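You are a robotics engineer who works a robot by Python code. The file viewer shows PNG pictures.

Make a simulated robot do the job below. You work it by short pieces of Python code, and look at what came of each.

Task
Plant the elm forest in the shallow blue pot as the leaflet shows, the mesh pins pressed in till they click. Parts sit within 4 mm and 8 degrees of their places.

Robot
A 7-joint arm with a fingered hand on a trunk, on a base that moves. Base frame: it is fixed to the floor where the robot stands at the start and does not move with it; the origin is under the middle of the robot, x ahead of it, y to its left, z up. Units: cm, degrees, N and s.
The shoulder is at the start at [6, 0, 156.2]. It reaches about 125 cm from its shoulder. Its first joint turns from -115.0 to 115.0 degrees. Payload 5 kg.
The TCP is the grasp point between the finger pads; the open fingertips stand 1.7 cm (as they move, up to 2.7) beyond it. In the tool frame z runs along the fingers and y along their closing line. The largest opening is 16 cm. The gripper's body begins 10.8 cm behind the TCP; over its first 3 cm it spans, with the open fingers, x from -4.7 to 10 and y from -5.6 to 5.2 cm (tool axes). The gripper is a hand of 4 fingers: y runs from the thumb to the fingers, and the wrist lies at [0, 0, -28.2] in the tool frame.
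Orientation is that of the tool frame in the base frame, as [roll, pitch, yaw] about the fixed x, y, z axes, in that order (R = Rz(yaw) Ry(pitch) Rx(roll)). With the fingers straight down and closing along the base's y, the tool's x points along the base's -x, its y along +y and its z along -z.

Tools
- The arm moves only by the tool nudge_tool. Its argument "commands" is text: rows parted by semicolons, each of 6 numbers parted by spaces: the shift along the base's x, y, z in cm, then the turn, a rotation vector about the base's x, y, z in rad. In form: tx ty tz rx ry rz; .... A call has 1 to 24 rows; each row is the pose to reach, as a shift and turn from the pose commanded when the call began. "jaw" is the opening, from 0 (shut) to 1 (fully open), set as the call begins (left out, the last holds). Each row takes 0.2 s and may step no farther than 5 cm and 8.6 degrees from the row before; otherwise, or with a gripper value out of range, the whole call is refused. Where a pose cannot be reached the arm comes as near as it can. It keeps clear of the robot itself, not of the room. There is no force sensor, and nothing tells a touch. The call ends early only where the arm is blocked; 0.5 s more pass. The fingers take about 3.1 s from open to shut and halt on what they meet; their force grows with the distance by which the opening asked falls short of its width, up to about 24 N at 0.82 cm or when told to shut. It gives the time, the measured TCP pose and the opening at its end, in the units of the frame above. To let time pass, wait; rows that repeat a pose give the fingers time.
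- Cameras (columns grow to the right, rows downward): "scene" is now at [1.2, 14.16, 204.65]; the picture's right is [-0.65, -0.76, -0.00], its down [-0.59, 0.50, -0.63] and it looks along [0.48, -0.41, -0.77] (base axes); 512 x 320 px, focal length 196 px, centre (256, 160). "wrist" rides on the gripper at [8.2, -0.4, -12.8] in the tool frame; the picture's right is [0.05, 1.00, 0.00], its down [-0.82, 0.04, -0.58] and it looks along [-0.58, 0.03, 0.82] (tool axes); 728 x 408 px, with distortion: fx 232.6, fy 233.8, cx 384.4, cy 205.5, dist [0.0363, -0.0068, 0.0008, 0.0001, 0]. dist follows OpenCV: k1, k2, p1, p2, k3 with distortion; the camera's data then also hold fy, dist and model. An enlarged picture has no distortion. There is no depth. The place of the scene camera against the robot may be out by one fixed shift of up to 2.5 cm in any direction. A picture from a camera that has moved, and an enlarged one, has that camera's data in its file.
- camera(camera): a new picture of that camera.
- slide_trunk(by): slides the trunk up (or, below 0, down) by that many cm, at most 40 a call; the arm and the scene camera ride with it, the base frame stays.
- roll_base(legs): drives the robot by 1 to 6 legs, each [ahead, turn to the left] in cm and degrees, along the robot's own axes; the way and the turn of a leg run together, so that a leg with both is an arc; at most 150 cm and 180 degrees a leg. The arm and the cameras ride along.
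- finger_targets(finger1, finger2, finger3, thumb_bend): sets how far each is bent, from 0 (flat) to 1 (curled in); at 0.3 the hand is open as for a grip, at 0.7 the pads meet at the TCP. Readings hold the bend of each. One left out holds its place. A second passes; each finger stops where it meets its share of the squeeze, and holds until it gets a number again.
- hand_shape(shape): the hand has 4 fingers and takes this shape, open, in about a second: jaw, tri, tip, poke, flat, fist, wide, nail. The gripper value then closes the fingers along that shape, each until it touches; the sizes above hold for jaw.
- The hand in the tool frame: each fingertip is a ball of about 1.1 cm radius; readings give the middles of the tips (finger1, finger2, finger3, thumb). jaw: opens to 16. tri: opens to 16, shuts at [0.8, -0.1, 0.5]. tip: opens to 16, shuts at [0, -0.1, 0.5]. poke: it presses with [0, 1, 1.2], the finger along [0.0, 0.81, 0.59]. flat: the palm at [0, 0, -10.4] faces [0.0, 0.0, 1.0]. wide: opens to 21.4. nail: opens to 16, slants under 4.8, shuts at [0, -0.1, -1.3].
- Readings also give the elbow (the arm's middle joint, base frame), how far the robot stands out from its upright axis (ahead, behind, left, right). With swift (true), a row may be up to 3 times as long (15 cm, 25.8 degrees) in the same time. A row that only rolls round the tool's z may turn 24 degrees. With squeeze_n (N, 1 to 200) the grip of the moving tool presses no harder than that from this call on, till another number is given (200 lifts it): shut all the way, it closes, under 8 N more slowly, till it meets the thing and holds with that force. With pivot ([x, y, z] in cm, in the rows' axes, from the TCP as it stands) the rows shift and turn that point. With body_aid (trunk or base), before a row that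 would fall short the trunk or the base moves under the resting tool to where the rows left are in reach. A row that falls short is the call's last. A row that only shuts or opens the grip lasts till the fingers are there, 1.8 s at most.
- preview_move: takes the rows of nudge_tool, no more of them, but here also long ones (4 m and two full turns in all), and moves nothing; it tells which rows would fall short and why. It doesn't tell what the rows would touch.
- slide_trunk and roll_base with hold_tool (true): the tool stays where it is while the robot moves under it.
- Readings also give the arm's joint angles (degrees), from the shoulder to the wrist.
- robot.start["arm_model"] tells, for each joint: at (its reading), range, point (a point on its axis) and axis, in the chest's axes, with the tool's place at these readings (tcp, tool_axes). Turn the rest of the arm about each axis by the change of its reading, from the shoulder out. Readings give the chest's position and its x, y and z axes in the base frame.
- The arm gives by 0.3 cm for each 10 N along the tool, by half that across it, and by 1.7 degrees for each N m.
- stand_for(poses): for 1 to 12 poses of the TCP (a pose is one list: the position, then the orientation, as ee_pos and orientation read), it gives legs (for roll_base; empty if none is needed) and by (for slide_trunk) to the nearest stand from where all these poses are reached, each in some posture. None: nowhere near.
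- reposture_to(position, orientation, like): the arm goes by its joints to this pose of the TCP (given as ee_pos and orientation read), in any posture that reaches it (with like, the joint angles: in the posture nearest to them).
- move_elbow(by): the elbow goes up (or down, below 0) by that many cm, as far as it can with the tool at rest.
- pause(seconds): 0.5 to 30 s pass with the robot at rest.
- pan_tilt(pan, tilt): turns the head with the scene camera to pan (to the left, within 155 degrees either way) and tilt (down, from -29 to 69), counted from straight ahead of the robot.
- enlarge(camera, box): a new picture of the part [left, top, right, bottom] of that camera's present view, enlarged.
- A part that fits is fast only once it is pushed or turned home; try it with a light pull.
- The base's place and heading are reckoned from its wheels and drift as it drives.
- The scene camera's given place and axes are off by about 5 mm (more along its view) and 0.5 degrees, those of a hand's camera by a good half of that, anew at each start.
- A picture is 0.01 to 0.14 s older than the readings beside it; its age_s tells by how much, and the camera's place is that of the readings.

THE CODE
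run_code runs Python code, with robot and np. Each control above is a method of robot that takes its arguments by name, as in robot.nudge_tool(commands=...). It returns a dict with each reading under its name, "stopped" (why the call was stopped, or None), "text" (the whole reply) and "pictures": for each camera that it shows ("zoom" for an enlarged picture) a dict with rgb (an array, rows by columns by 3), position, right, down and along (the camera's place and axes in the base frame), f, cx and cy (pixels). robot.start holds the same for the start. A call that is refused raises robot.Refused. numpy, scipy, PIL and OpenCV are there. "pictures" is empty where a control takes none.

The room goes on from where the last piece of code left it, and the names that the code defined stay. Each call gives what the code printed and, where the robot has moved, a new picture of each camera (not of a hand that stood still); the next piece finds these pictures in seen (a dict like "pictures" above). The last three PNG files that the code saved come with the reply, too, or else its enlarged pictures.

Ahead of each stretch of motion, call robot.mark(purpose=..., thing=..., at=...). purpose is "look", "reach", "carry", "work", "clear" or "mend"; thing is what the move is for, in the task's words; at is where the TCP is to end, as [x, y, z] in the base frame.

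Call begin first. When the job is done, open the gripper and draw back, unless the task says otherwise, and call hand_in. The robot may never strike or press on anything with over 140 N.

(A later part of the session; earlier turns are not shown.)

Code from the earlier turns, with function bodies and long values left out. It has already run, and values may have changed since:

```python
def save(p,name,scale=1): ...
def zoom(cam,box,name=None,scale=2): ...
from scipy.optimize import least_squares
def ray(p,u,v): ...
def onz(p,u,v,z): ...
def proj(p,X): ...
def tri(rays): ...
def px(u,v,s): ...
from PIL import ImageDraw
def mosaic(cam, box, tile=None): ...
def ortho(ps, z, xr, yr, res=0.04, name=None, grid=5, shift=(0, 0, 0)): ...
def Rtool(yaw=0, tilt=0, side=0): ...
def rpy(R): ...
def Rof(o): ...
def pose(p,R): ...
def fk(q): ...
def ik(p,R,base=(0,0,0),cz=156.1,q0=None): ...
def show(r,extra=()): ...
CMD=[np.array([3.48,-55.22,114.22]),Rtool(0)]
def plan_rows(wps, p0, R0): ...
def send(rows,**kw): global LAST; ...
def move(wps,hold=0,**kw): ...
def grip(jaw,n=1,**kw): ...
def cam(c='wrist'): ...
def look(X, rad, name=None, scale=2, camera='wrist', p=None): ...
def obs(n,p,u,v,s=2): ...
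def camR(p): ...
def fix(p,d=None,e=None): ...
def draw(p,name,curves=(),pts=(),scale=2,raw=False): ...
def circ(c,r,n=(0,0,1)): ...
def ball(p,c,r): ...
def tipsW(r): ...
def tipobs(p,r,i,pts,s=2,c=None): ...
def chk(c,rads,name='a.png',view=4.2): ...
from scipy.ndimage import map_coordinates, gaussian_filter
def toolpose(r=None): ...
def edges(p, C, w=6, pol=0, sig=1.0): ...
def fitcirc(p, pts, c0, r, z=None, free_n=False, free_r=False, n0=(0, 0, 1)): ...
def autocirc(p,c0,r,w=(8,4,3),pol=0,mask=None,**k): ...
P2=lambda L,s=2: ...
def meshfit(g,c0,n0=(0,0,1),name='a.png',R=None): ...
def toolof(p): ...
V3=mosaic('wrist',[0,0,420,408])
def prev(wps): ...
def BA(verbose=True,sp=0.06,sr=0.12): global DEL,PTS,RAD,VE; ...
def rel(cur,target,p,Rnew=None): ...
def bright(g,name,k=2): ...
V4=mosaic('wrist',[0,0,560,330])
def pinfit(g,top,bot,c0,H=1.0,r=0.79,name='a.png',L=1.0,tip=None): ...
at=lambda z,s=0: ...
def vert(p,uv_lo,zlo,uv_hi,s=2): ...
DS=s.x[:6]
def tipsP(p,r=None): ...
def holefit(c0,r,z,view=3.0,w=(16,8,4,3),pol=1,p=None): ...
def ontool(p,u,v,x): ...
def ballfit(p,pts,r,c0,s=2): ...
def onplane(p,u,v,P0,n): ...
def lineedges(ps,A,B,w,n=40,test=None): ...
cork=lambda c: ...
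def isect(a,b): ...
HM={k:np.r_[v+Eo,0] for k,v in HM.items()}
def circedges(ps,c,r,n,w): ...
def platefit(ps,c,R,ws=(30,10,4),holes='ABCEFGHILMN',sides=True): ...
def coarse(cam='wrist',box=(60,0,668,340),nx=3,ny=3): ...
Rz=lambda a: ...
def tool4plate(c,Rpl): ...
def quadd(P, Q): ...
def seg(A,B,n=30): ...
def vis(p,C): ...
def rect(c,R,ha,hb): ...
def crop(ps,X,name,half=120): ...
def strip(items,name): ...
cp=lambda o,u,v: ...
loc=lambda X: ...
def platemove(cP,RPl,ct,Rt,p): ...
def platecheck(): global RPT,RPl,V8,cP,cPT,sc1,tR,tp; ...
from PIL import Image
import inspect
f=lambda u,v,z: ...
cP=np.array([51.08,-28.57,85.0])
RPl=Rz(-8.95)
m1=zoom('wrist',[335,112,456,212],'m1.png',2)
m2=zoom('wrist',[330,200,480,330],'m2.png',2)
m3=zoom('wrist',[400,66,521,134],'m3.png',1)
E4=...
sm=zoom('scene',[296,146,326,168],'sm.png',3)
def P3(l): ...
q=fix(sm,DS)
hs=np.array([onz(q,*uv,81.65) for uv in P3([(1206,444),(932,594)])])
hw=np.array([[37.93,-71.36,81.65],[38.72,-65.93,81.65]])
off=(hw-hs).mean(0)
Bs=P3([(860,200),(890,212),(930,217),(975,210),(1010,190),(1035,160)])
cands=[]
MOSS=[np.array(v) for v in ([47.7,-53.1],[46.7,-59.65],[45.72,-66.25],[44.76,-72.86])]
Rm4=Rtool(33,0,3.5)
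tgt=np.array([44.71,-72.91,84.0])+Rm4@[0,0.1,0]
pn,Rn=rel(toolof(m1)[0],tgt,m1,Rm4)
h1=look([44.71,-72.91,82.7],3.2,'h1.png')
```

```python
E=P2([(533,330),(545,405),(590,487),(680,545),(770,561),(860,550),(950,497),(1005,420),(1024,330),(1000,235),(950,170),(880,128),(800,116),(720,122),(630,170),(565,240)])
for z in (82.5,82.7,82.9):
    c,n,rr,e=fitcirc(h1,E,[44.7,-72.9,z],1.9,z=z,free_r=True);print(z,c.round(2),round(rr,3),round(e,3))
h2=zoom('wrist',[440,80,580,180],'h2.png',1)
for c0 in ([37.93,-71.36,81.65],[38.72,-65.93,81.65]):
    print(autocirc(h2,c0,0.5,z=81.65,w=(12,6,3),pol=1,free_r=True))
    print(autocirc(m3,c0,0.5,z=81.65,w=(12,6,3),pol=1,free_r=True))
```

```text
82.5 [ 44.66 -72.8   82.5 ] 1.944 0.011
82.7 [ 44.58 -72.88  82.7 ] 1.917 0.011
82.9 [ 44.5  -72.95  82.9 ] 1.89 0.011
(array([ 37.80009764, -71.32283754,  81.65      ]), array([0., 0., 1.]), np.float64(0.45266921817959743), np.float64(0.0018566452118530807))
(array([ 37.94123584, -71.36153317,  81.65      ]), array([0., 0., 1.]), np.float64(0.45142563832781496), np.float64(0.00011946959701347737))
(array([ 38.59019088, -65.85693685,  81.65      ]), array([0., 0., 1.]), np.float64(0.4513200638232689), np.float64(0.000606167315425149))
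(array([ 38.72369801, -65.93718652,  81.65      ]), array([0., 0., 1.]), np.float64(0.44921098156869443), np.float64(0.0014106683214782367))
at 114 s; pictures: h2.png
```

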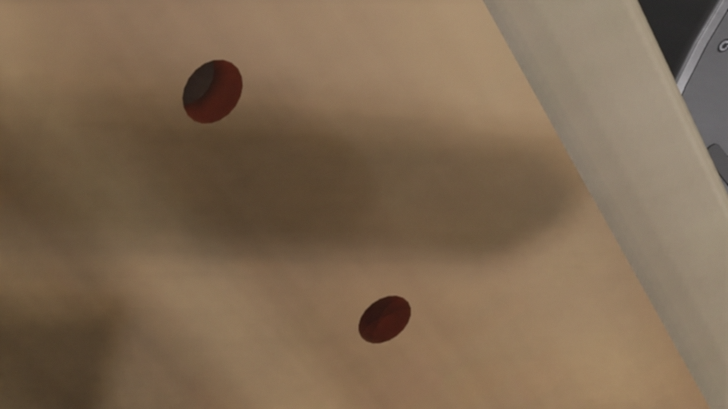

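```python
tgt=np.array([44.56,-72.90,82.33])+Rm4@[0,0.1,0]
pn,Rn=rel(toolof(h1)[0],tgt,h1);print(pn)
r=move([(pn,Rn,1.0)])
r=grip(0.0,squeeze_n=5)
h3=look([44.6,-72.9,82.7],3.2,'h3.png')
print(toolof(h3)[0])
```

```text
[ 44.61994745 -73.11358345  82.3486388 ]
t 114.4 pos [44.57, -73.24, 82.18] ori [176.7, -0.1, -146.9] gap 4.82 stopped None
 tips [[2.93, 12.44, -1.43], [0.02, 3.48, -1.23], [-3.02, 12.54, -1.49], [-0.04, -3.6, -1.37]] bend [0.02, 0.62, 0.01, 0.46] q [42.5, 80.4, -40.7, 62.4, -129.7, -57.0, -29.9] chest [0.03, -0.03, 130.1]
 cmd [ 44.62 -73.11  82.35] err [-0.05 -0.13 -0.17] [-0.22 -0.03  0.1 ]
t 116.1 pos [44.57, -73.23, 82.16] ori [176.7, -0.1, -146.9] gap 2.78 stopped None
 tips [[3.03, 11.2, -0.51], [-0.05, 2.41, -1.14], [-3.04, 11.33, -0.49], [0.02, -2.83, -1.44]] bend [0.13, 0.68, 0.12, 0.52] q [42.5, 80.3, -40.7, 62.5, -129.7, -57.0, -30.0] chest [0.04, -0.04, 130.1]
 cmd [ 44.62 -73.11  82.35] err [-0.05 -0.12 -0.19] [-0.22 -0.03  0.1 ]
[ 44.63858907 -73.1178689   82.20922191]
at 116 s; pictures: scene, wrist, h3.png
```

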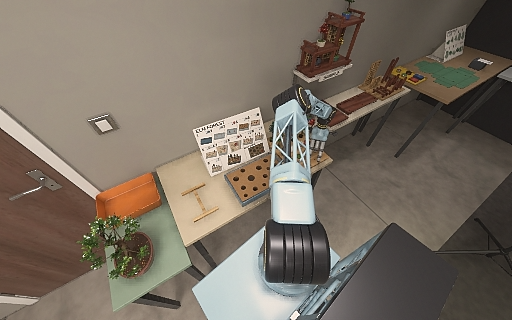

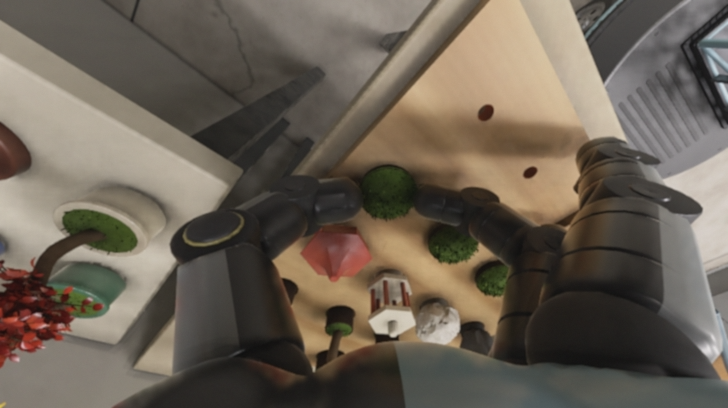

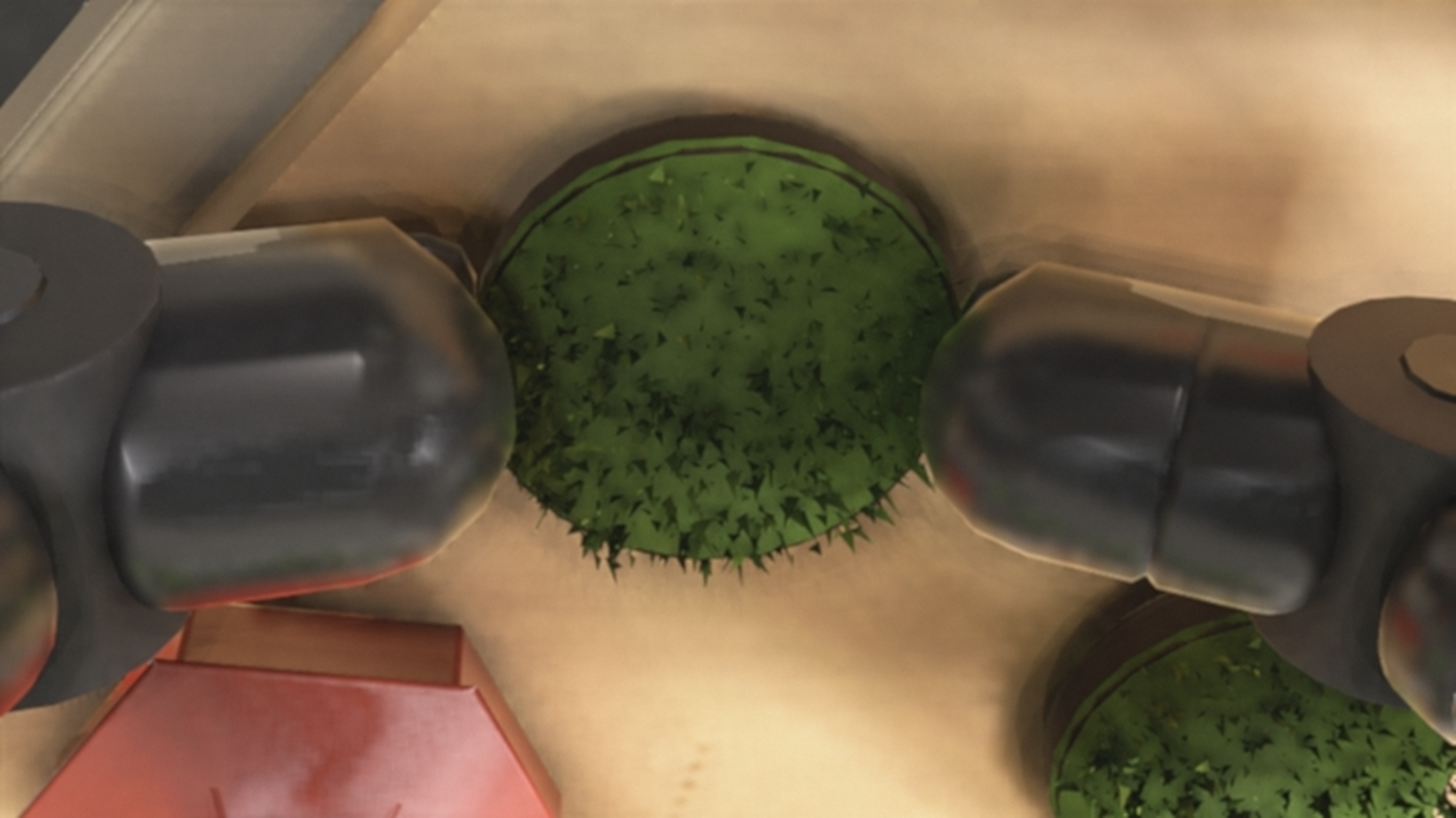

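```python
hF=cP+RPl@HM['F'];print(hF)
robot.mark(purpose="carry", thing="moss", at=[float(hF[0]),float(hF[1]),85.1])
p0=CMD[0].copy()
r=move([(p0+[0,0,2.4],None,0.8),(p0+[0.2,0.8,6.5],None,2.1)])
h4=look(np.array(r['ee_pos'])+[0,0,0.3],3.0,'h4.png')
```

```text
[ 51.05572587 -36.44231135  85.        ]
t 117.6 pos [44.54, -72.29, 88.82] ori [176.8, -0.1, -146.9] gap 2.72 stopped None
 tips [[2.97, 10.03, 0.17], [-0.05, 2.41, -1.14], [-2.99, 9.99, 0.23], [0.03, -2.85, -1.29]] bend [0.23, 0.69, 0.23, 0.52] q [40.2, 74.5, -42.7, 67.8, -130.3, -58.9, -31.2] chest [0.05, -0.06, 130.09]
 cmd [ 44.82 -72.31  88.85] err [-0.28  0.02 -0.03] [-0.31 -0.08  0.1 ]
at 118 s; pictures: scene, wrist, h4.png
```

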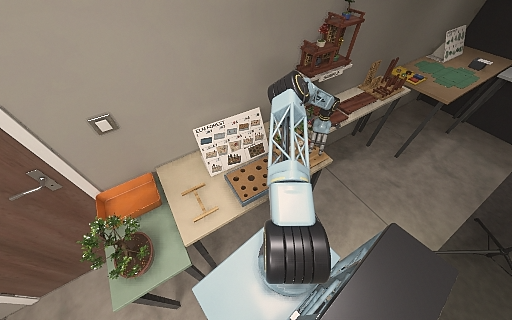

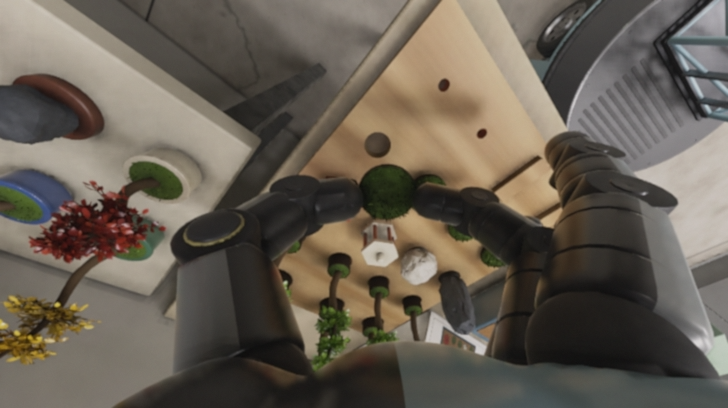

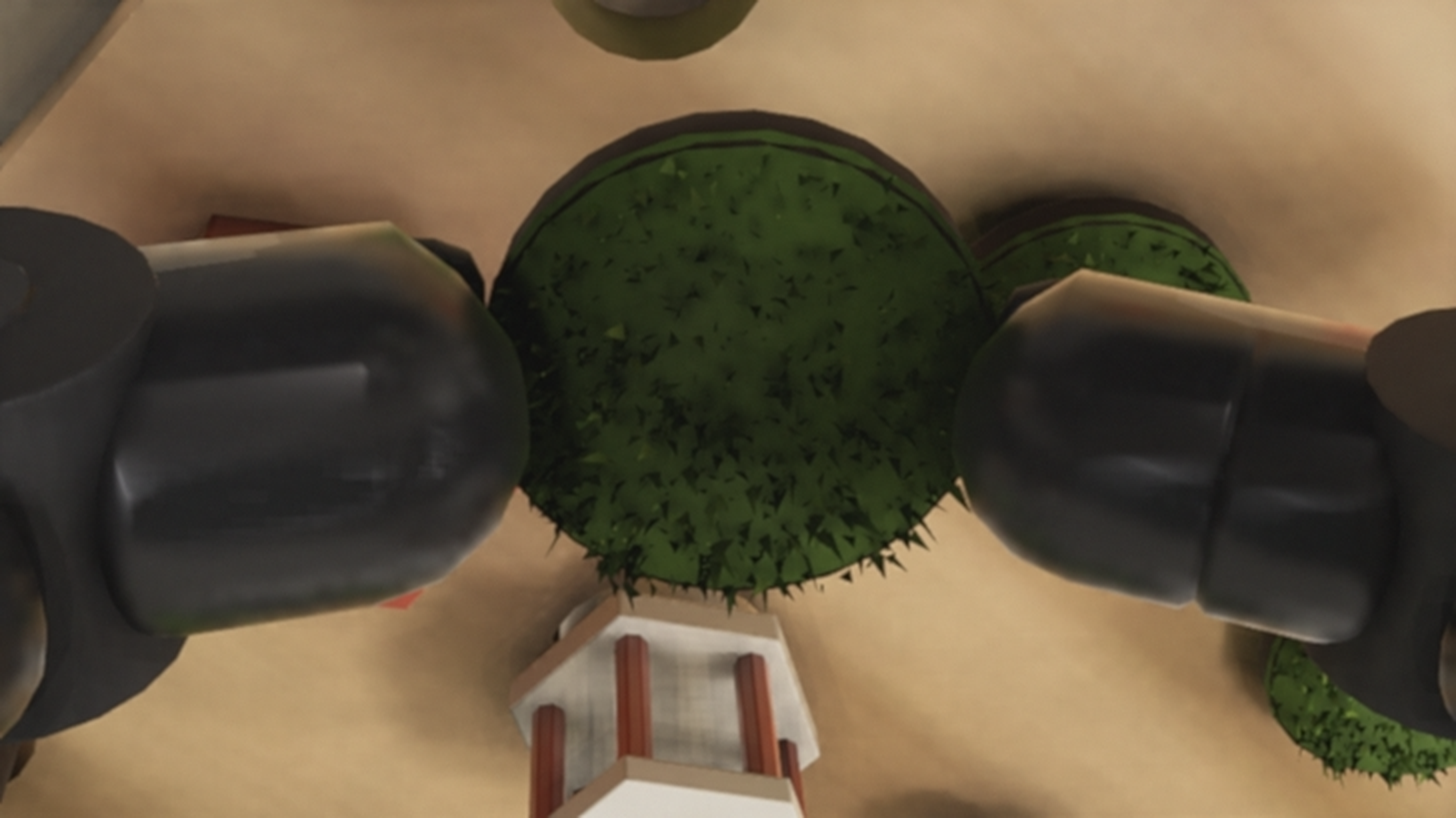

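```python
E3_=P2([(495,275),(530,222),(600,172),(680,143),(750,137),(820,153),(890,195),(935,255),(958,305),(918,465),(860,515),(790,547),(715,557),(640,548),(570,518),(510,468)])
E4_=P2([(497,290),(540,225),(610,163),(690,135),(765,131),(840,150),(910,193),(965,255),(993,315),(958,482),(900,540),(820,577),(730,591),(660,582),(570,540),(520,488)])
for p,E in ((h3,E3_),(h4,E4_)):
    tp,tR=toolof(p)
    for fn in (False,True):
        c,n,rr,e=fitcirc(p,E,tp+[0,0,0.5],1.9,free_n=fn);print((c-tp).round(2),n.round(3),round(e,3))
h5=look([44.6,-72.9,81.65],1.8,'h5.png')
c,n,rr,e=autocirc(h5,[44.6,-72.9,81.65],1.1,z=81.65,w=(30,12,4),pol=1,free_r=True);print(c,rr,e)
draw(h5,'h5.png',[circ(c,rr),circ(c-[0,0,1.2],rr)])
```

```text
[ 0.17 -0.1   0.45] [0. 0. 1.] 0.012
[ 0.26 -0.03  0.25] [-0.02  -0.031  0.999] 0.005
[ 0.06 -0.23  0.73] [0. 0. 1.] 0.028
[ 0.27 -0.09  0.28] [-0.057 -0.09   0.994] 0.011
[ 44.73184645 -72.91941109  81.65      ] 1.1772368415895742 0.0037901581037018683
at 118 s; pictures: h5.png
```

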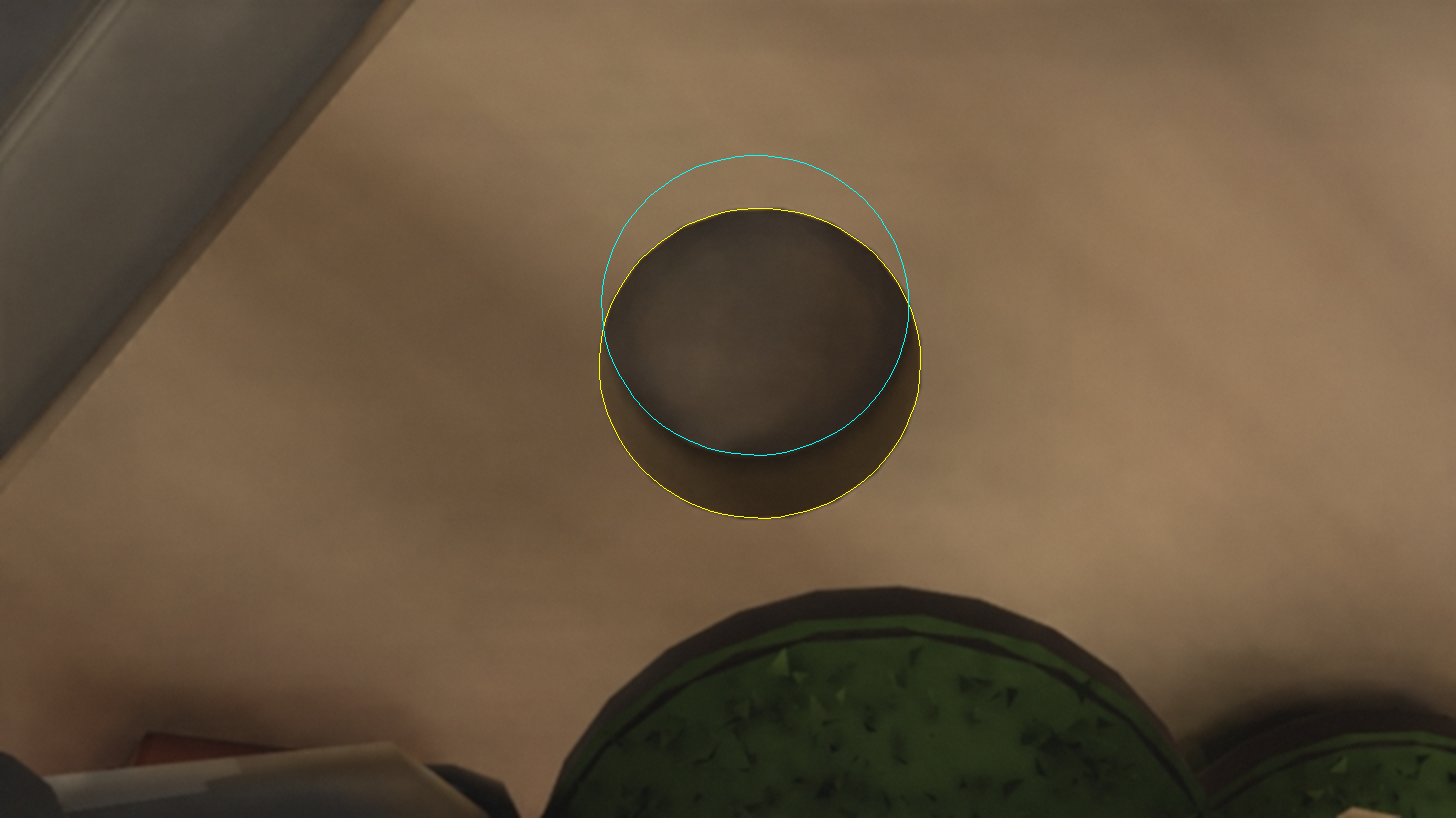

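```python
E1_=P2([(533,330),(545,405),(590,487),(680,545),(770,561),(860,550),(950,497),(1005,420),(1024,330),(1000,235),(950,170),(880,128),(800,116),(720,122),(630,170),(565,240)])
print(fitcirc(h1,E1_,[44.6,-72.9,82.7],1.9,free_n=True))
print(fitcirc(m1,E4,[44.6,-72.9,82.7],1.9,free_n=True))
h6=look(toolof(h4)[0]+[0.2,0,0.3],2.2,'h6.png')
tp,tR=toolof(h4)
c,n,rr,e=fitcirc(h4,E4_,tp+[0,0,0.5],1.9,free_n=True)
draw(h6,'h6.png',[circ(c,1.9,n),circ(c-0.5*n,1.9,n),circ(c-2.3*n,0.97,n)])
s3=look(tp,6,'s3.png',camera='scene')
```

```text
(array([ 44.64835055, -72.82687944,  82.51381521]), array([-0.05524667, -0.0465267 ,  0.99738813]), 1.9, np.float64(0.01074820727800574))
(array([ 44.70629253, -72.90647392,  82.67191266]), array([-0.04663573,  0.01806271,  0.99874864]), 1.9, np.float64(0.004916179162224754))
at 118 s; pictures: h6.png, s3.png
```

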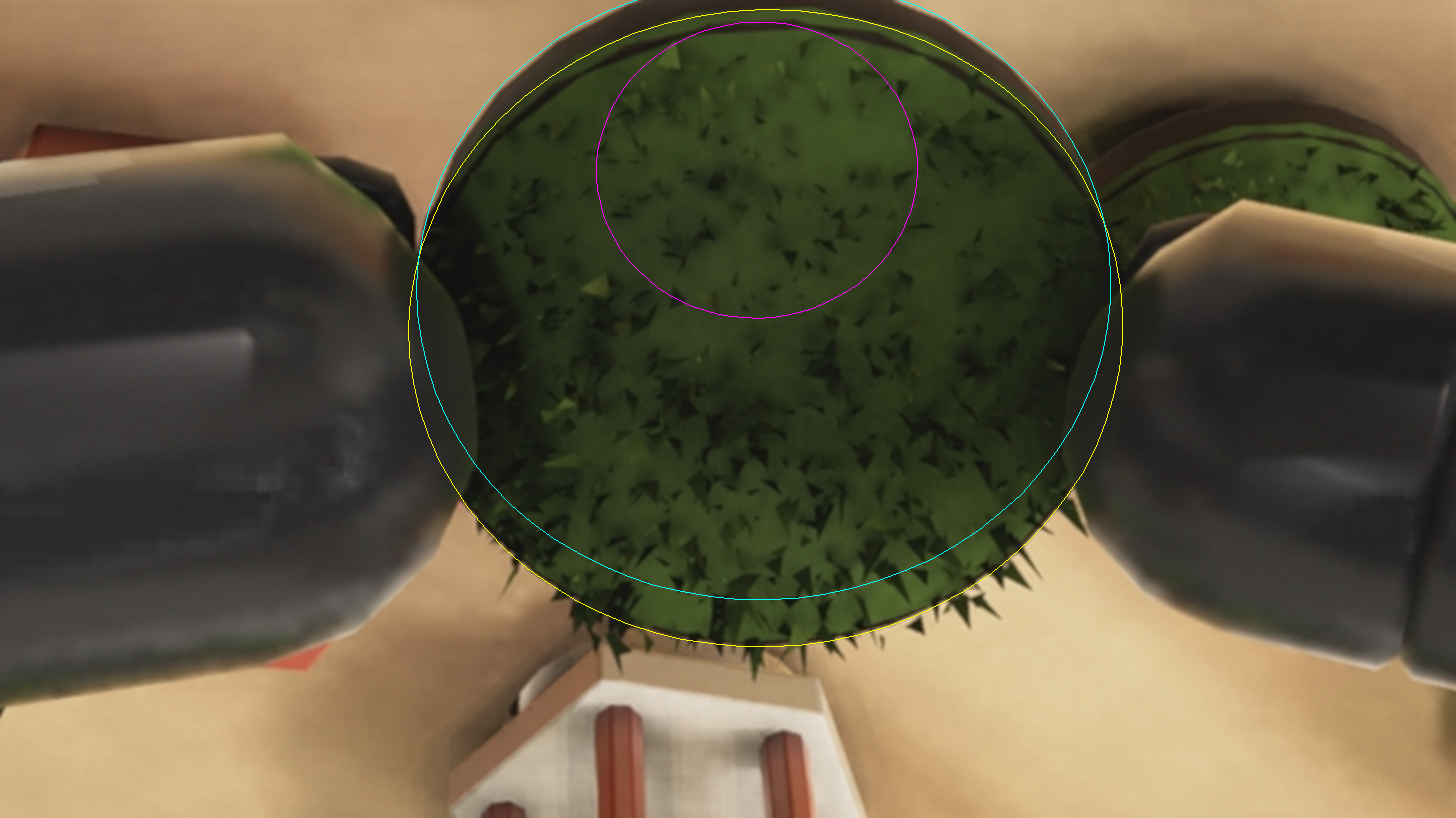

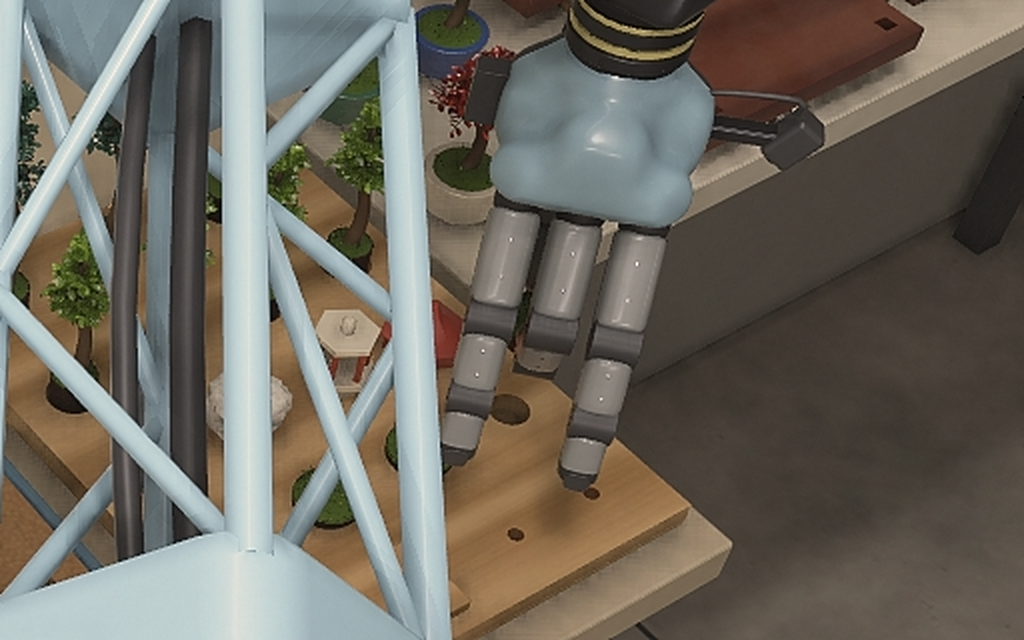

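```python
def mossfit(p,pts,c0,dz=0.2,r=1.9,level=False):
    q=fix(p);R=[ray(q,u,v) for u,v in pts];O=R[0][0];D=np.array([a[1] for a in R])
    v=np.array(c0)-O;v[2]=0;v/=np.linalg.norm(v)
    def f(x):
        c=x[:3];n=np.array([x[3],x[4],1.]) if not level else np.array([0,0,1.]);n=n/np.linalg.norm(n)
        X=O+D*(((c-O)@n)/(D@n))[:,None];far=((X-c)@v>0)*dz
        c2=c+far[:,None]*n;X=O+D*(((c2-O)@n)/(D@n))[:,None]
        return np.r_[np.linalg.norm(X-c2,axis=1)-r,1e-5*x[3:]]
    s=least_squares(f,np.r_[c0,0,0],loss='cauchy',f_scale=0.02);n=np.array([s.x[3],s.x[4],1.])
    return s.x[:3],n/np.linalg.norm(n),np.median(np.abs(s.fun[:-2]))
for dz in (0.1,0.2):
  for p,E,c0 in ((m1,E4,[44.6,-72.9,82.7]),(h1,E1_,[44.6,-72.9,82.7]),(h3,E3_,[44.6,-72.9,82.7]),(h4,E4_,toolof(h4)[0]+[0,0,.3])):
    c,n,e=mossfit(p,E,c0,dz);print(dz,c.round(2),(c-toolof(p)[0]).round(2),n.round(3),round(e,3))
```

```text
0.1 [ 44.72 -72.9   82.57] [ 0.17 -0.54 -7.7 ] [-0.032  0.035  0.999] 0.005
0.1 [ 44.67 -72.81  82.41] [ 0.07  0.06 -1.81] [-0.041 -0.031  0.999] 0.01
0.1 [ 44.91 -73.13  82.38] [ 0.27 -0.01  0.17] [-0.002 -0.014  1.   ] 0.005
0.1 [ 44.9  -72.31  88.79] [ 0.3  -0.06  0.17] [-0.043 -0.079  0.996] 0.011
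0.2 [ 44.73 -72.89  82.47] [ 0.19 -0.53 -7.8 ] [-0.016  0.053  0.998] 0.007
0.2 [ 44.69 -72.79  82.3 ] [ 0.09  0.08 -1.92] [-0.026 -0.014  1.   ] 0.01
0.2 [ 44.93 -73.11  82.29] [0.29 0.   0.08] [0.015 0.003 1.   ] 0.008
0.2 [ 44.93 -72.28  88.66] [ 0.34 -0.03  0.04] [-0.029 -0.07   0.997] 0.008
at 118 s; pictures: none, as the robot has not moved
```

```python
tp,tR=toolof(h4)
nM=np.array([-0.03,-0.06,1.]);nM/=np.linalg.norm(nM)
cM=tp+[0.25,-0.09,0.25]
inhand=(tR.T@(cM-tp),tR.T@nM)
Rn=Rtool(33,-3,3.0);print(Rn@inhand[1])
tip_t=inhand[0]-2.1*inhand[1]
pn=hF+[0,0,0.8]-Rn@tip_t;print(pn)
r=move([([46.3,-58,90.3],None,4.0,2),(pn+[-0.8,-3.5,2.2],Rn,4.5,1.5),(pn,Rn,1.8)])
V11=coarse(box=(200,20,600,260),nx=3,ny=3)
c1,R1=platefit(V11,cP,RPl,ws=(30,10,4),holes='BDGILMN')
h7=look(hF+[0,0,1.2],3.0,'h7.png')
```

```text
[ 0.01070844 -0.02757166  0.99956247]
[ 50.81827658 -36.41789255  87.65668423]
t 120.1 pos [50.66, -36.47, 87.69] ori [176.7, -3.1, -147.1] gap 2.72 stopped None
 tips [[2.97, 10.03, 0.17], [-0.05, 2.41, -1.14], [-2.99, 9.99, 0.23], [0.03, -2.85, -1.29]] bend [0.23, 0.69, 0.23, 0.52] q [8.7, 59.2, -37.1, 111.3, -121.2, -35.6, -28.6] chest [0.11, -0.07, 130.05]
 cmd [ 50.82 -36.42  87.66] err [-0.16 -0.05  0.03] [ 0.2   0.25 -0.12]
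plate [ 51.048 -28.548  85.004] rpy [ 0.32 -0.26 -8.95] n 278 med 0.014 inl 1.0
at 120 s; pictures: scene, wrist, h7.png
```

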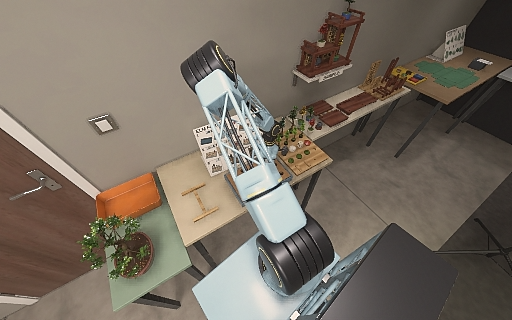

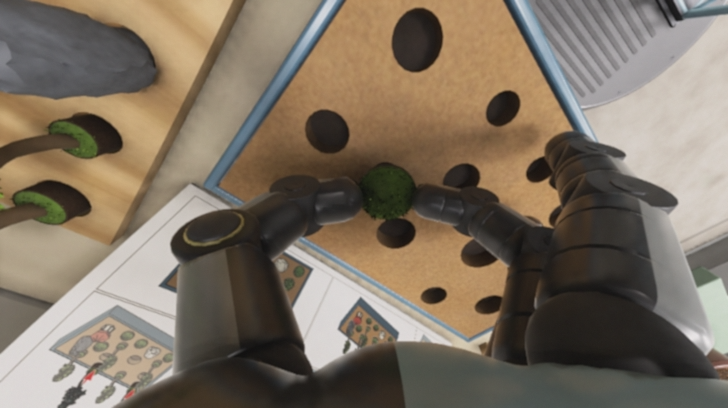

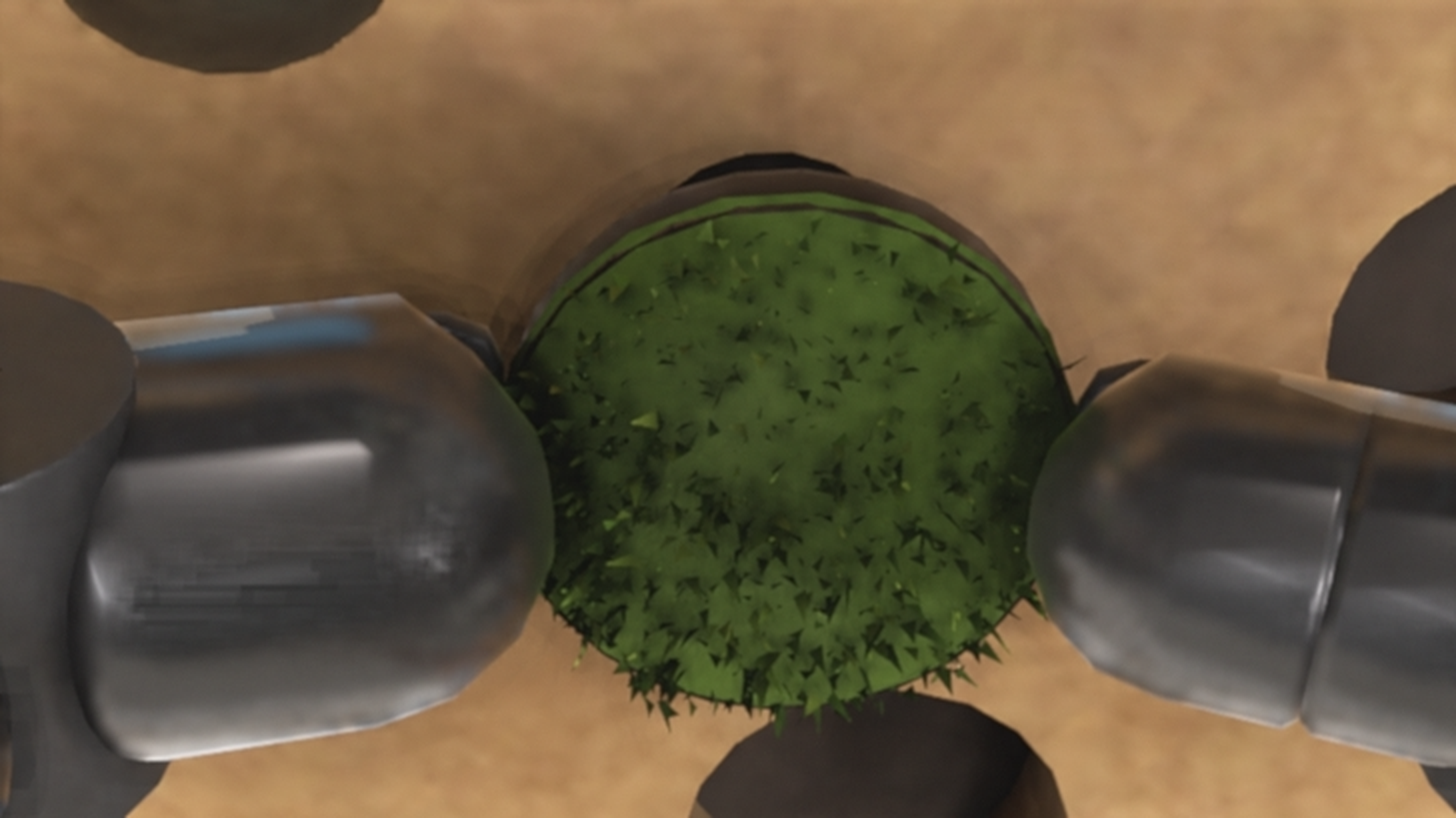

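```python
def mossedges(p,c,n=(0,0,1),w=0.35,skip=22):
    q=fix(p);im=gaussian_filter(p['rgb'].astype(float),(0.6,0.6,0));G=(im[...,1]-im[...,0])/(im[...,1]+im[...,0]+12)
    n=np.array(n,float);v=np.array(c)-np.array(q['position']);v-=n*(v@n);v/=np.linalg.norm(v);u=np.cross(n,v)
    _,tR=toolof(p);out=[]
    for a in np.radians(np.arange(0,360,3)):
        d=np.cos(a)*v+np.sin(a)*u
        if skip and abs(d@tR[:,1])>np.cos(np.radians(skip)): continue
        rs=np.linspace(1.9+w,1.9-w,120);uv=proj(q,np.array(c)+(0.15*n if np.cos(a)>0 else 0)+rs[:,None]*d)
        if uv.min()<1 or uv[:,0].max()>726 or uv[:,1].max()>407: continue
        g=map_coordinates(G,[uv[:,1],uv[:,0]],order=1);i=np.argmax(g>0.02)
        if i>2: out.append(uv[i])
    return np.array(out)
def mossauto(p,c0,name=None,level=False,skip=22):
    c=np.array(c0,float);n=np.array([0,0,1.])
    for w in (0.6,0.3,0.15):
        E=mossedges(p,c,n,w,skip);c,n,e=mossfit(p,E,c,0.15,level=level or w>0.5)
    print('moss',c.round(3),n.round(3),'res',round(e,3),len(E))
    if name:
        draw(p,name,[circ(c,1.9,n),circ(c-0.5*n,1.9,n)]);im=Image.open(name);d=ImageDraw.Draw(im)
        for u,v in (E+0.5)*2-0.5: d.ellipse([u-2,v-2,u+2,v+2],fill=(255,0,0))
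        im.save(name)
    return c,n
tp,tR=toolof(h7)
c,n=mossauto(h7,tp+tR@inhand[0],'h7.png')
E7=P2([(520,352),(560,292),(630,235),(720,200),(800,193),(880,208),(960,247),(1030,315),(1070,395),(1028,590),(960,655),(880,695),(790,709),(710,700),(620,663),(550,603)])
print(mossfit(h7,E7,c,0.15))
mossauto(h1,[44.6,-72.85,82.5],skip=0);mossauto(h3,[44.9,-73.1,82.4]);mossauto(h4,toolof(h4)[0]+[.3,0,.2]);mossauto(m1,[44.7,-72.9,82.5],skip=0)
hFm=c1+R1@HM['F'];print('hole',hFm,'tip',c-2.1*n,'tp',tp,'pred',tp+tR@tip_t)
```

```text
moss [ 51.034 -36.455  87.652] [ 0.01  -0.046  0.999] res 0.008 88
(array([ 51.03827644, -36.46634591,  87.68983429]), array([ 0.01589435, -0.05880196,  0.99814313]), np.float64(0.0033250376929097047))
moss [ 44.653 -72.84   82.402] [0.002 0.002 1.   ] res 0.011 120
moss [ 44.933 -73.142  82.301] [-0.001 -0.006  1.   ] res 0.009 86
moss [ 44.959 -72.249  88.574] [-0.046 -0.077  0.996] res 0.008 89
moss [ 44.802 -72.828  82.206] [ 0.002 -0.003  1.   ] res 0.009 120
hole [ 51.02352007 -36.42052923  84.96539646] tip [ 51.01432692 -36.35851639  85.55407766] tp [ 50.69082391 -36.41233971  87.62460962] pred [ 50.92643417 -36.42870163  85.76760266]
at 120 s; pictures: h7.png
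```

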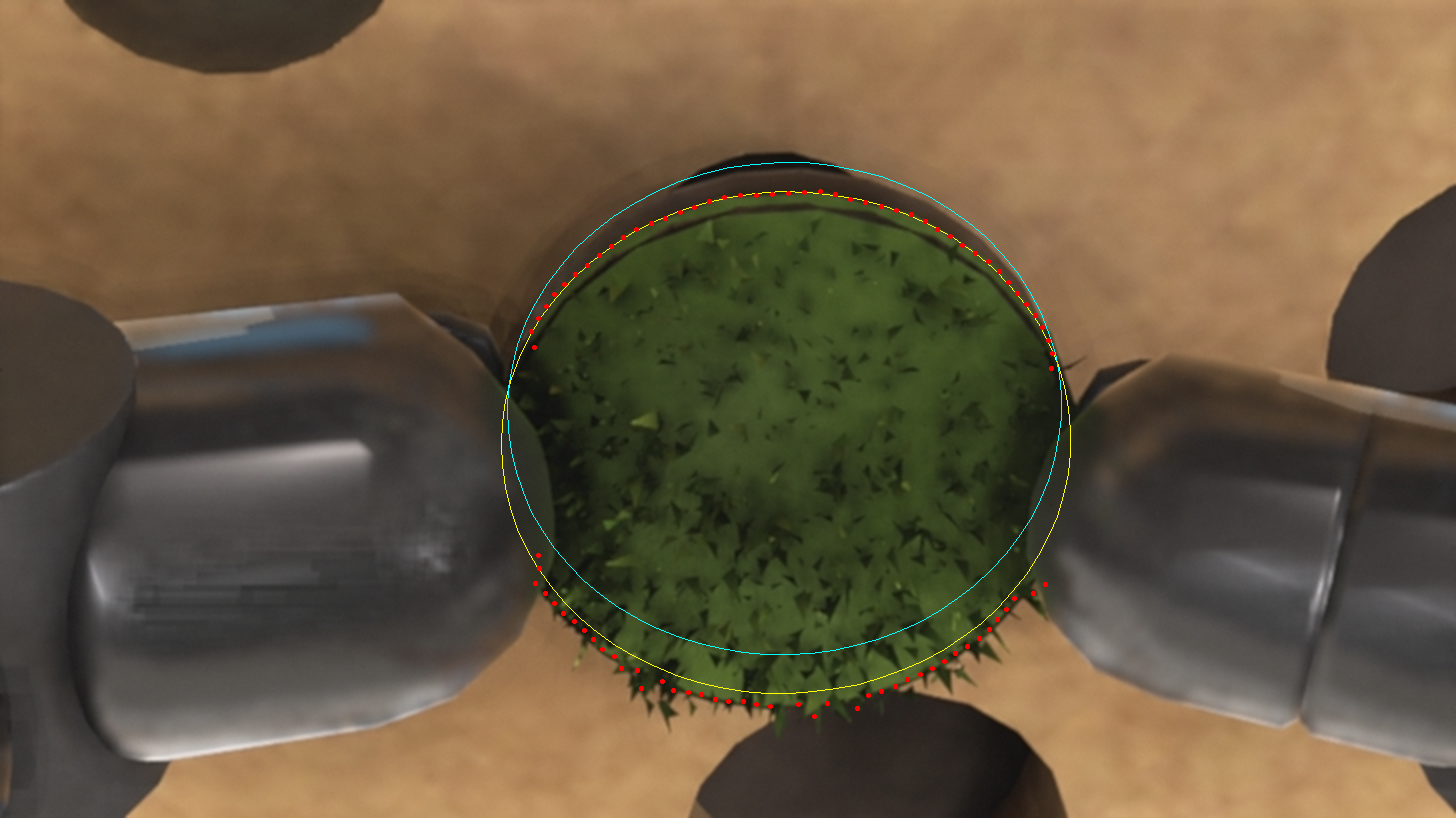

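```python
p0=CMD[0].copy()
r=move([(p0+[0.06,0.01,-0.6],None,0.6),(p0+[0.06,0.02,-1.6],None,0.5)])
h8=look(hF+[0,0,1.0],3.0)
tp8,tR8=toolof(h8);c8,n8=mossauto(h8,tp8+(c-tp),'h8.png');print(c8-tp8,c-tp)
```

```text
t 121.4 pos [50.93, -36.33, 86.02] ori [177.1, -2.8, -147.1] gap 2.72 stopped None
 tips [[2.97, 10.03, 0.17], [-0.03, 2.27, -1.1], [-2.99, 9.99, 0.23], [0.03, -2.85, -1.29]] bend [0.23, 0.69, 0.23, 0.52] q [9.5, 60.4, -35.7, 110.9, -119.6, -34.2, -29.7] chest [0.11, -0.08, 130.06]
 cmd [ 50.88 -36.4   86.06] err [ 0.05  0.07 -0.04] [ 0.02 -0.22 -0.09]
moss [ 51.088 -36.328  86.237] [0.059 0.003 0.998] res 0.009 87
[ 0.31182186 -0.07322093  0.05896846] [ 0.34355041 -0.04297167  0.02714028]
at 121 s; pictures: scene, wrist, h8.png
```

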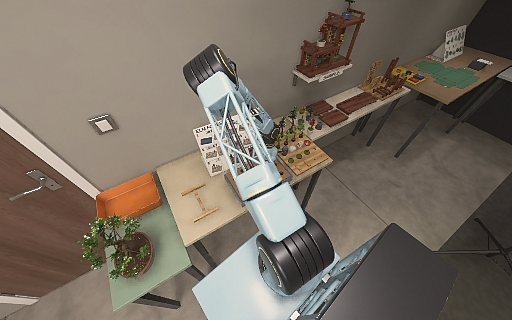

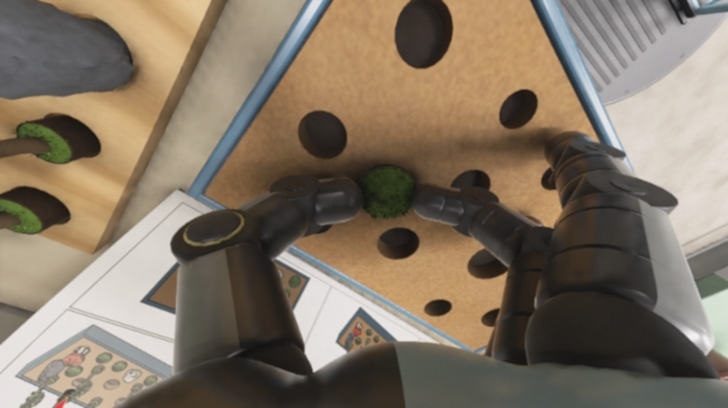

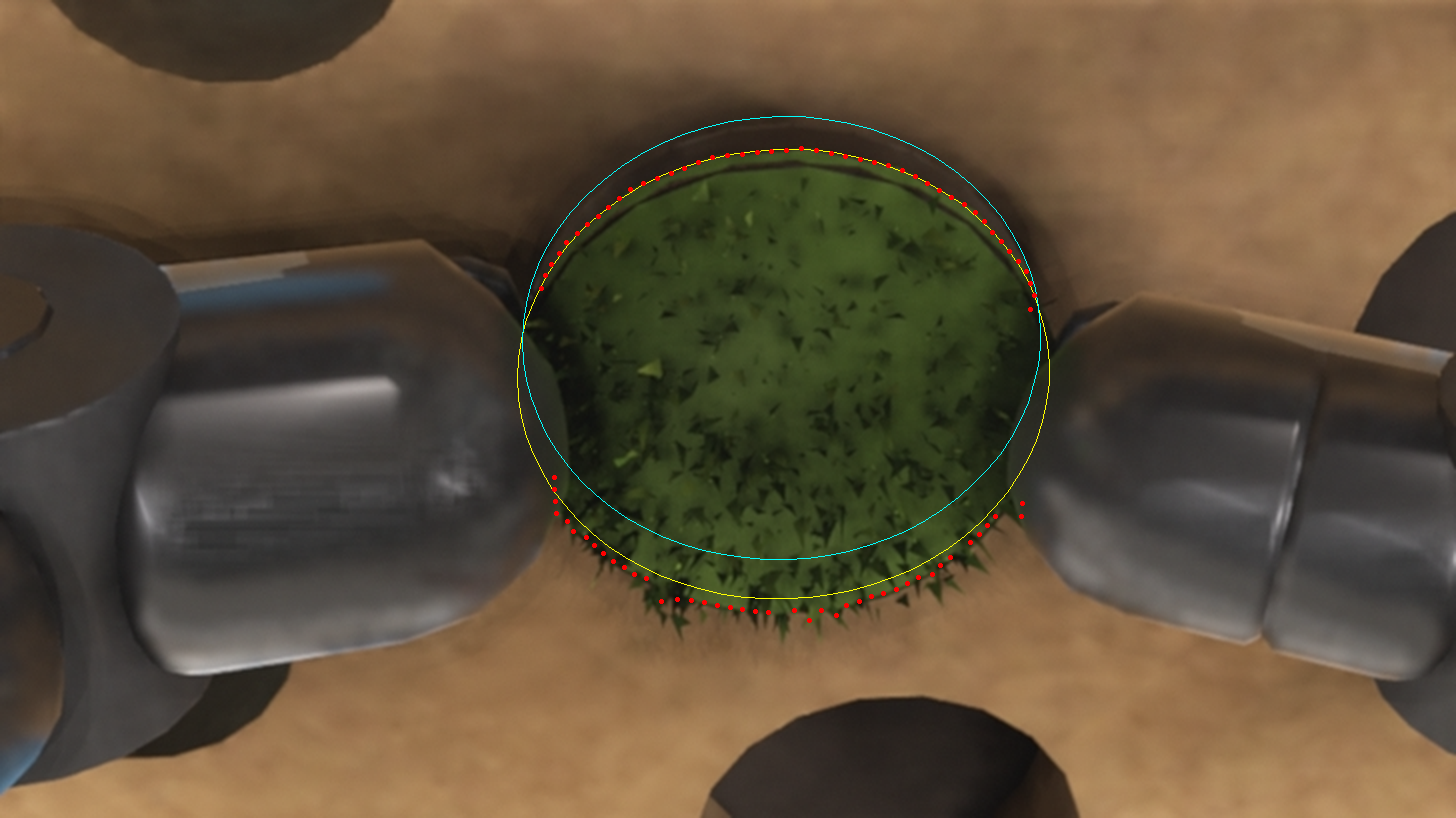

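```python
p0=CMD[0].copy()
r=move([(p0+[-0.12,-0.04,-0.85],None,0.45)])
robot.mark(purpose="clear", thing="moss", at=[50.8,-36.4,88])
r=grip(0.3)
h9=look(hF+[0,0,0.5],3.0)
c9,n9=mossauto(h9,hF+[0,0,0.4],'h9.png')
V=coarse(box=(200,20,600,260),nx=3,ny=3);c1,R1=platefit(V,cP,RPl,ws=(30,10,4),holes='BDGILMN');print(c9-(c1+R1@HM['F']))
```

```text
t 122.1 pos [50.68, -36.46, 85.6] ori [176.7, -2.6, -147.1] gap 2.74 stopped None
 tips [[2.97, 10.03, 0.17], [0.01, 2.45, -1.06], [-2.94, 10.21, 0.15], [-0.01, -2.85, -1.36]] bend [0.23, 0.69, 0.22, 0.52] q [10.0, 60.9, -35.3, 110.5, -119.3, -34.4, -30.1] chest [0.09, -0.06, 130.07]
 cmd [ 50.76 -36.44  85.21] err [-0.08 -0.02  0.39] [ 0.47 -0.17 -0.11]
t 123.7 pos [50.73, -36.36, 85.27] ori [177.0, -3.1, -146.9] gap 4.87 stopped None
 tips [[2.98, 12.41, -1.41], [-0.01, 3.41, -1.22], [-3.0, 12.35, -1.51], [0.01, -3.74, -1.35]] bend [0.03, 0.62, 0.02, 0.45] q [9.8, 61.1, -35.3, 110.7, -119.1, -33.8, -30.1] chest [0.11, -0.08, 130.05]
 cmd [ 50.76 -36.44  85.21] err [-0.03  0.08  0.06] [-0.05  0.08  0.1 ]
moss [ 50.948 -36.435  85.711] [0.005 0.005 1.   ] res 0.007 87
plate [ 50.954 -28.647  84.98 ] rpy [ 0.19 -0.18 -8.89] n 265 med 0.01 inl 1.0
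[0.00963906 0.08405766 0.75275021]
at 124 s; pictures: scene, wrist, h9.png
```

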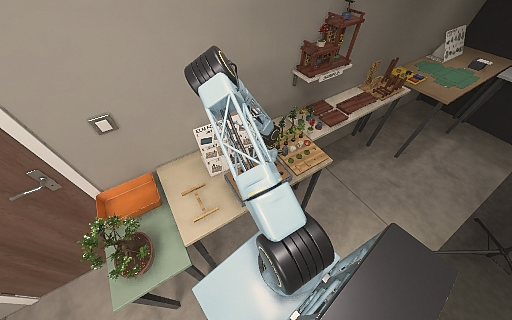

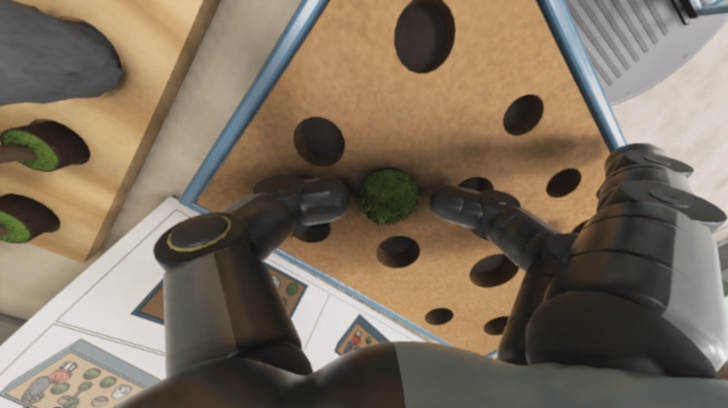

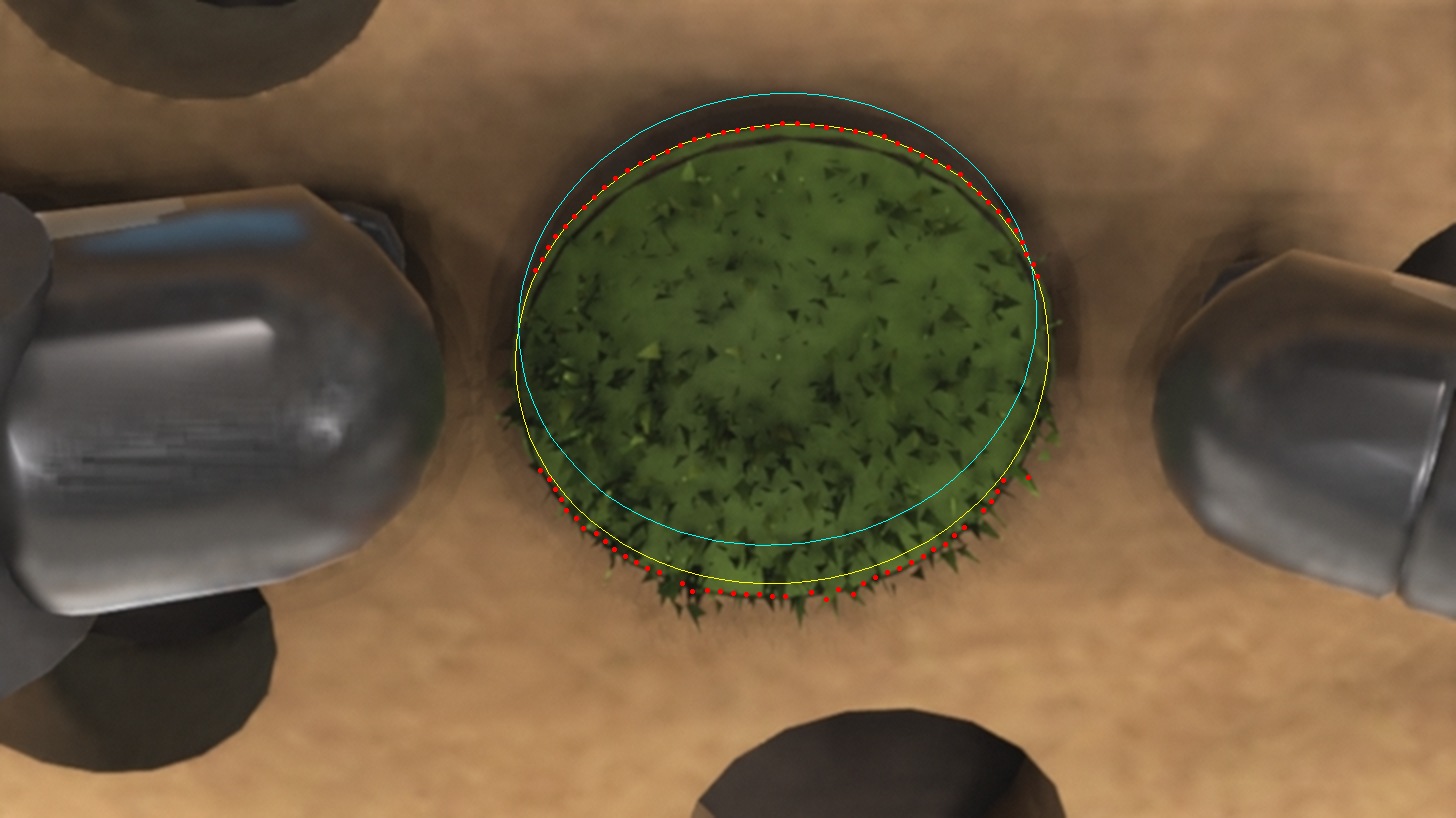

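```python
def show_tile(L,X,name,scale=2):
    best=None
    for p in L:
        u,v=proj(fix(p),np.array(X,float));m=min(u,727-u,v,408-v)
        if best is None or m>best[0]: best=(m,p)
    save(best[1],name,scale);return best[1]
T=lambda *a: tri(*a)
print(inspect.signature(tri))
ZT=81.65
o=lambda p,u,v,z: onz(fix(p),*px(u,v,2),z).round(2)
print('roof bottom m1',o(m1,163,481,ZT),o(m1,360,501,ZT),' h3',o(h3,190,607,ZT),o(h3,461,626,ZT))
for z in (82.4,82.6,82.8,83.0): print(z,'rim m1',o(m1,138,503,z),o(m1,370,527,z),o(m1,461,698,z),'h3',o(h3,157,660,z),o(h3,474,686,z))
for z in (86,86.5,87): print(z,'lantern top',[o(m2,u,v,z)[:2] for u,v in [(448,268),(530,200),(638,213),(671,297),(596,358),(484,347)]])
for z in (82.5,83,83.5): print(z,'lantern base',[o(m2,u,v,z)[:2] for u,v in [(443,157),(519,80),(626,93),(657,192)]])
```

```text
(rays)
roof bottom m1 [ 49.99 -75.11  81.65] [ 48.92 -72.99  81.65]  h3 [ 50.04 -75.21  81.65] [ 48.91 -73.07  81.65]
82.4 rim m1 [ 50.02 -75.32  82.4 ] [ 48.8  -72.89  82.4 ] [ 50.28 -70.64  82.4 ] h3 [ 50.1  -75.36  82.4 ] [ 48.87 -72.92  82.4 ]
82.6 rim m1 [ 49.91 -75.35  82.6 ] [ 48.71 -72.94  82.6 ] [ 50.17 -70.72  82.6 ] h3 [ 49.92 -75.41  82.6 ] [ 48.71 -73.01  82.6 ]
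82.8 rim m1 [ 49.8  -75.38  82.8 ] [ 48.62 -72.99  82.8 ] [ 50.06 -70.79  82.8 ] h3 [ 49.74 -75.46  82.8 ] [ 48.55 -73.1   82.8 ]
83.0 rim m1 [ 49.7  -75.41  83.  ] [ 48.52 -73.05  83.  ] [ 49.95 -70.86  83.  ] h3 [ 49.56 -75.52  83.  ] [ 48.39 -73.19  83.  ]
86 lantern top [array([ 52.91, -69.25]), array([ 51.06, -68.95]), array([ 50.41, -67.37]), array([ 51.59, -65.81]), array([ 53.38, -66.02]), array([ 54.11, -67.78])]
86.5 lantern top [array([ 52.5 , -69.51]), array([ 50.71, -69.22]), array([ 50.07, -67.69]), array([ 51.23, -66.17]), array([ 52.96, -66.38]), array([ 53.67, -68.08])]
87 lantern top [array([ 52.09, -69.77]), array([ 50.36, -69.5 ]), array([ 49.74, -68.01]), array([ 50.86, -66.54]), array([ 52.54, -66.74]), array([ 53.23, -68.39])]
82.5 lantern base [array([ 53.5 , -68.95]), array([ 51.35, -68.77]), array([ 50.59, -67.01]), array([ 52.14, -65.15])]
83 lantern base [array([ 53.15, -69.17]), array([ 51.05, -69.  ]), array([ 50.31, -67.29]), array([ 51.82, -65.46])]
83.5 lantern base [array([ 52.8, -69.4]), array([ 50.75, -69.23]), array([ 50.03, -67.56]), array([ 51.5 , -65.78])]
at 124 s; pictures: none, as the robot has not moved
```

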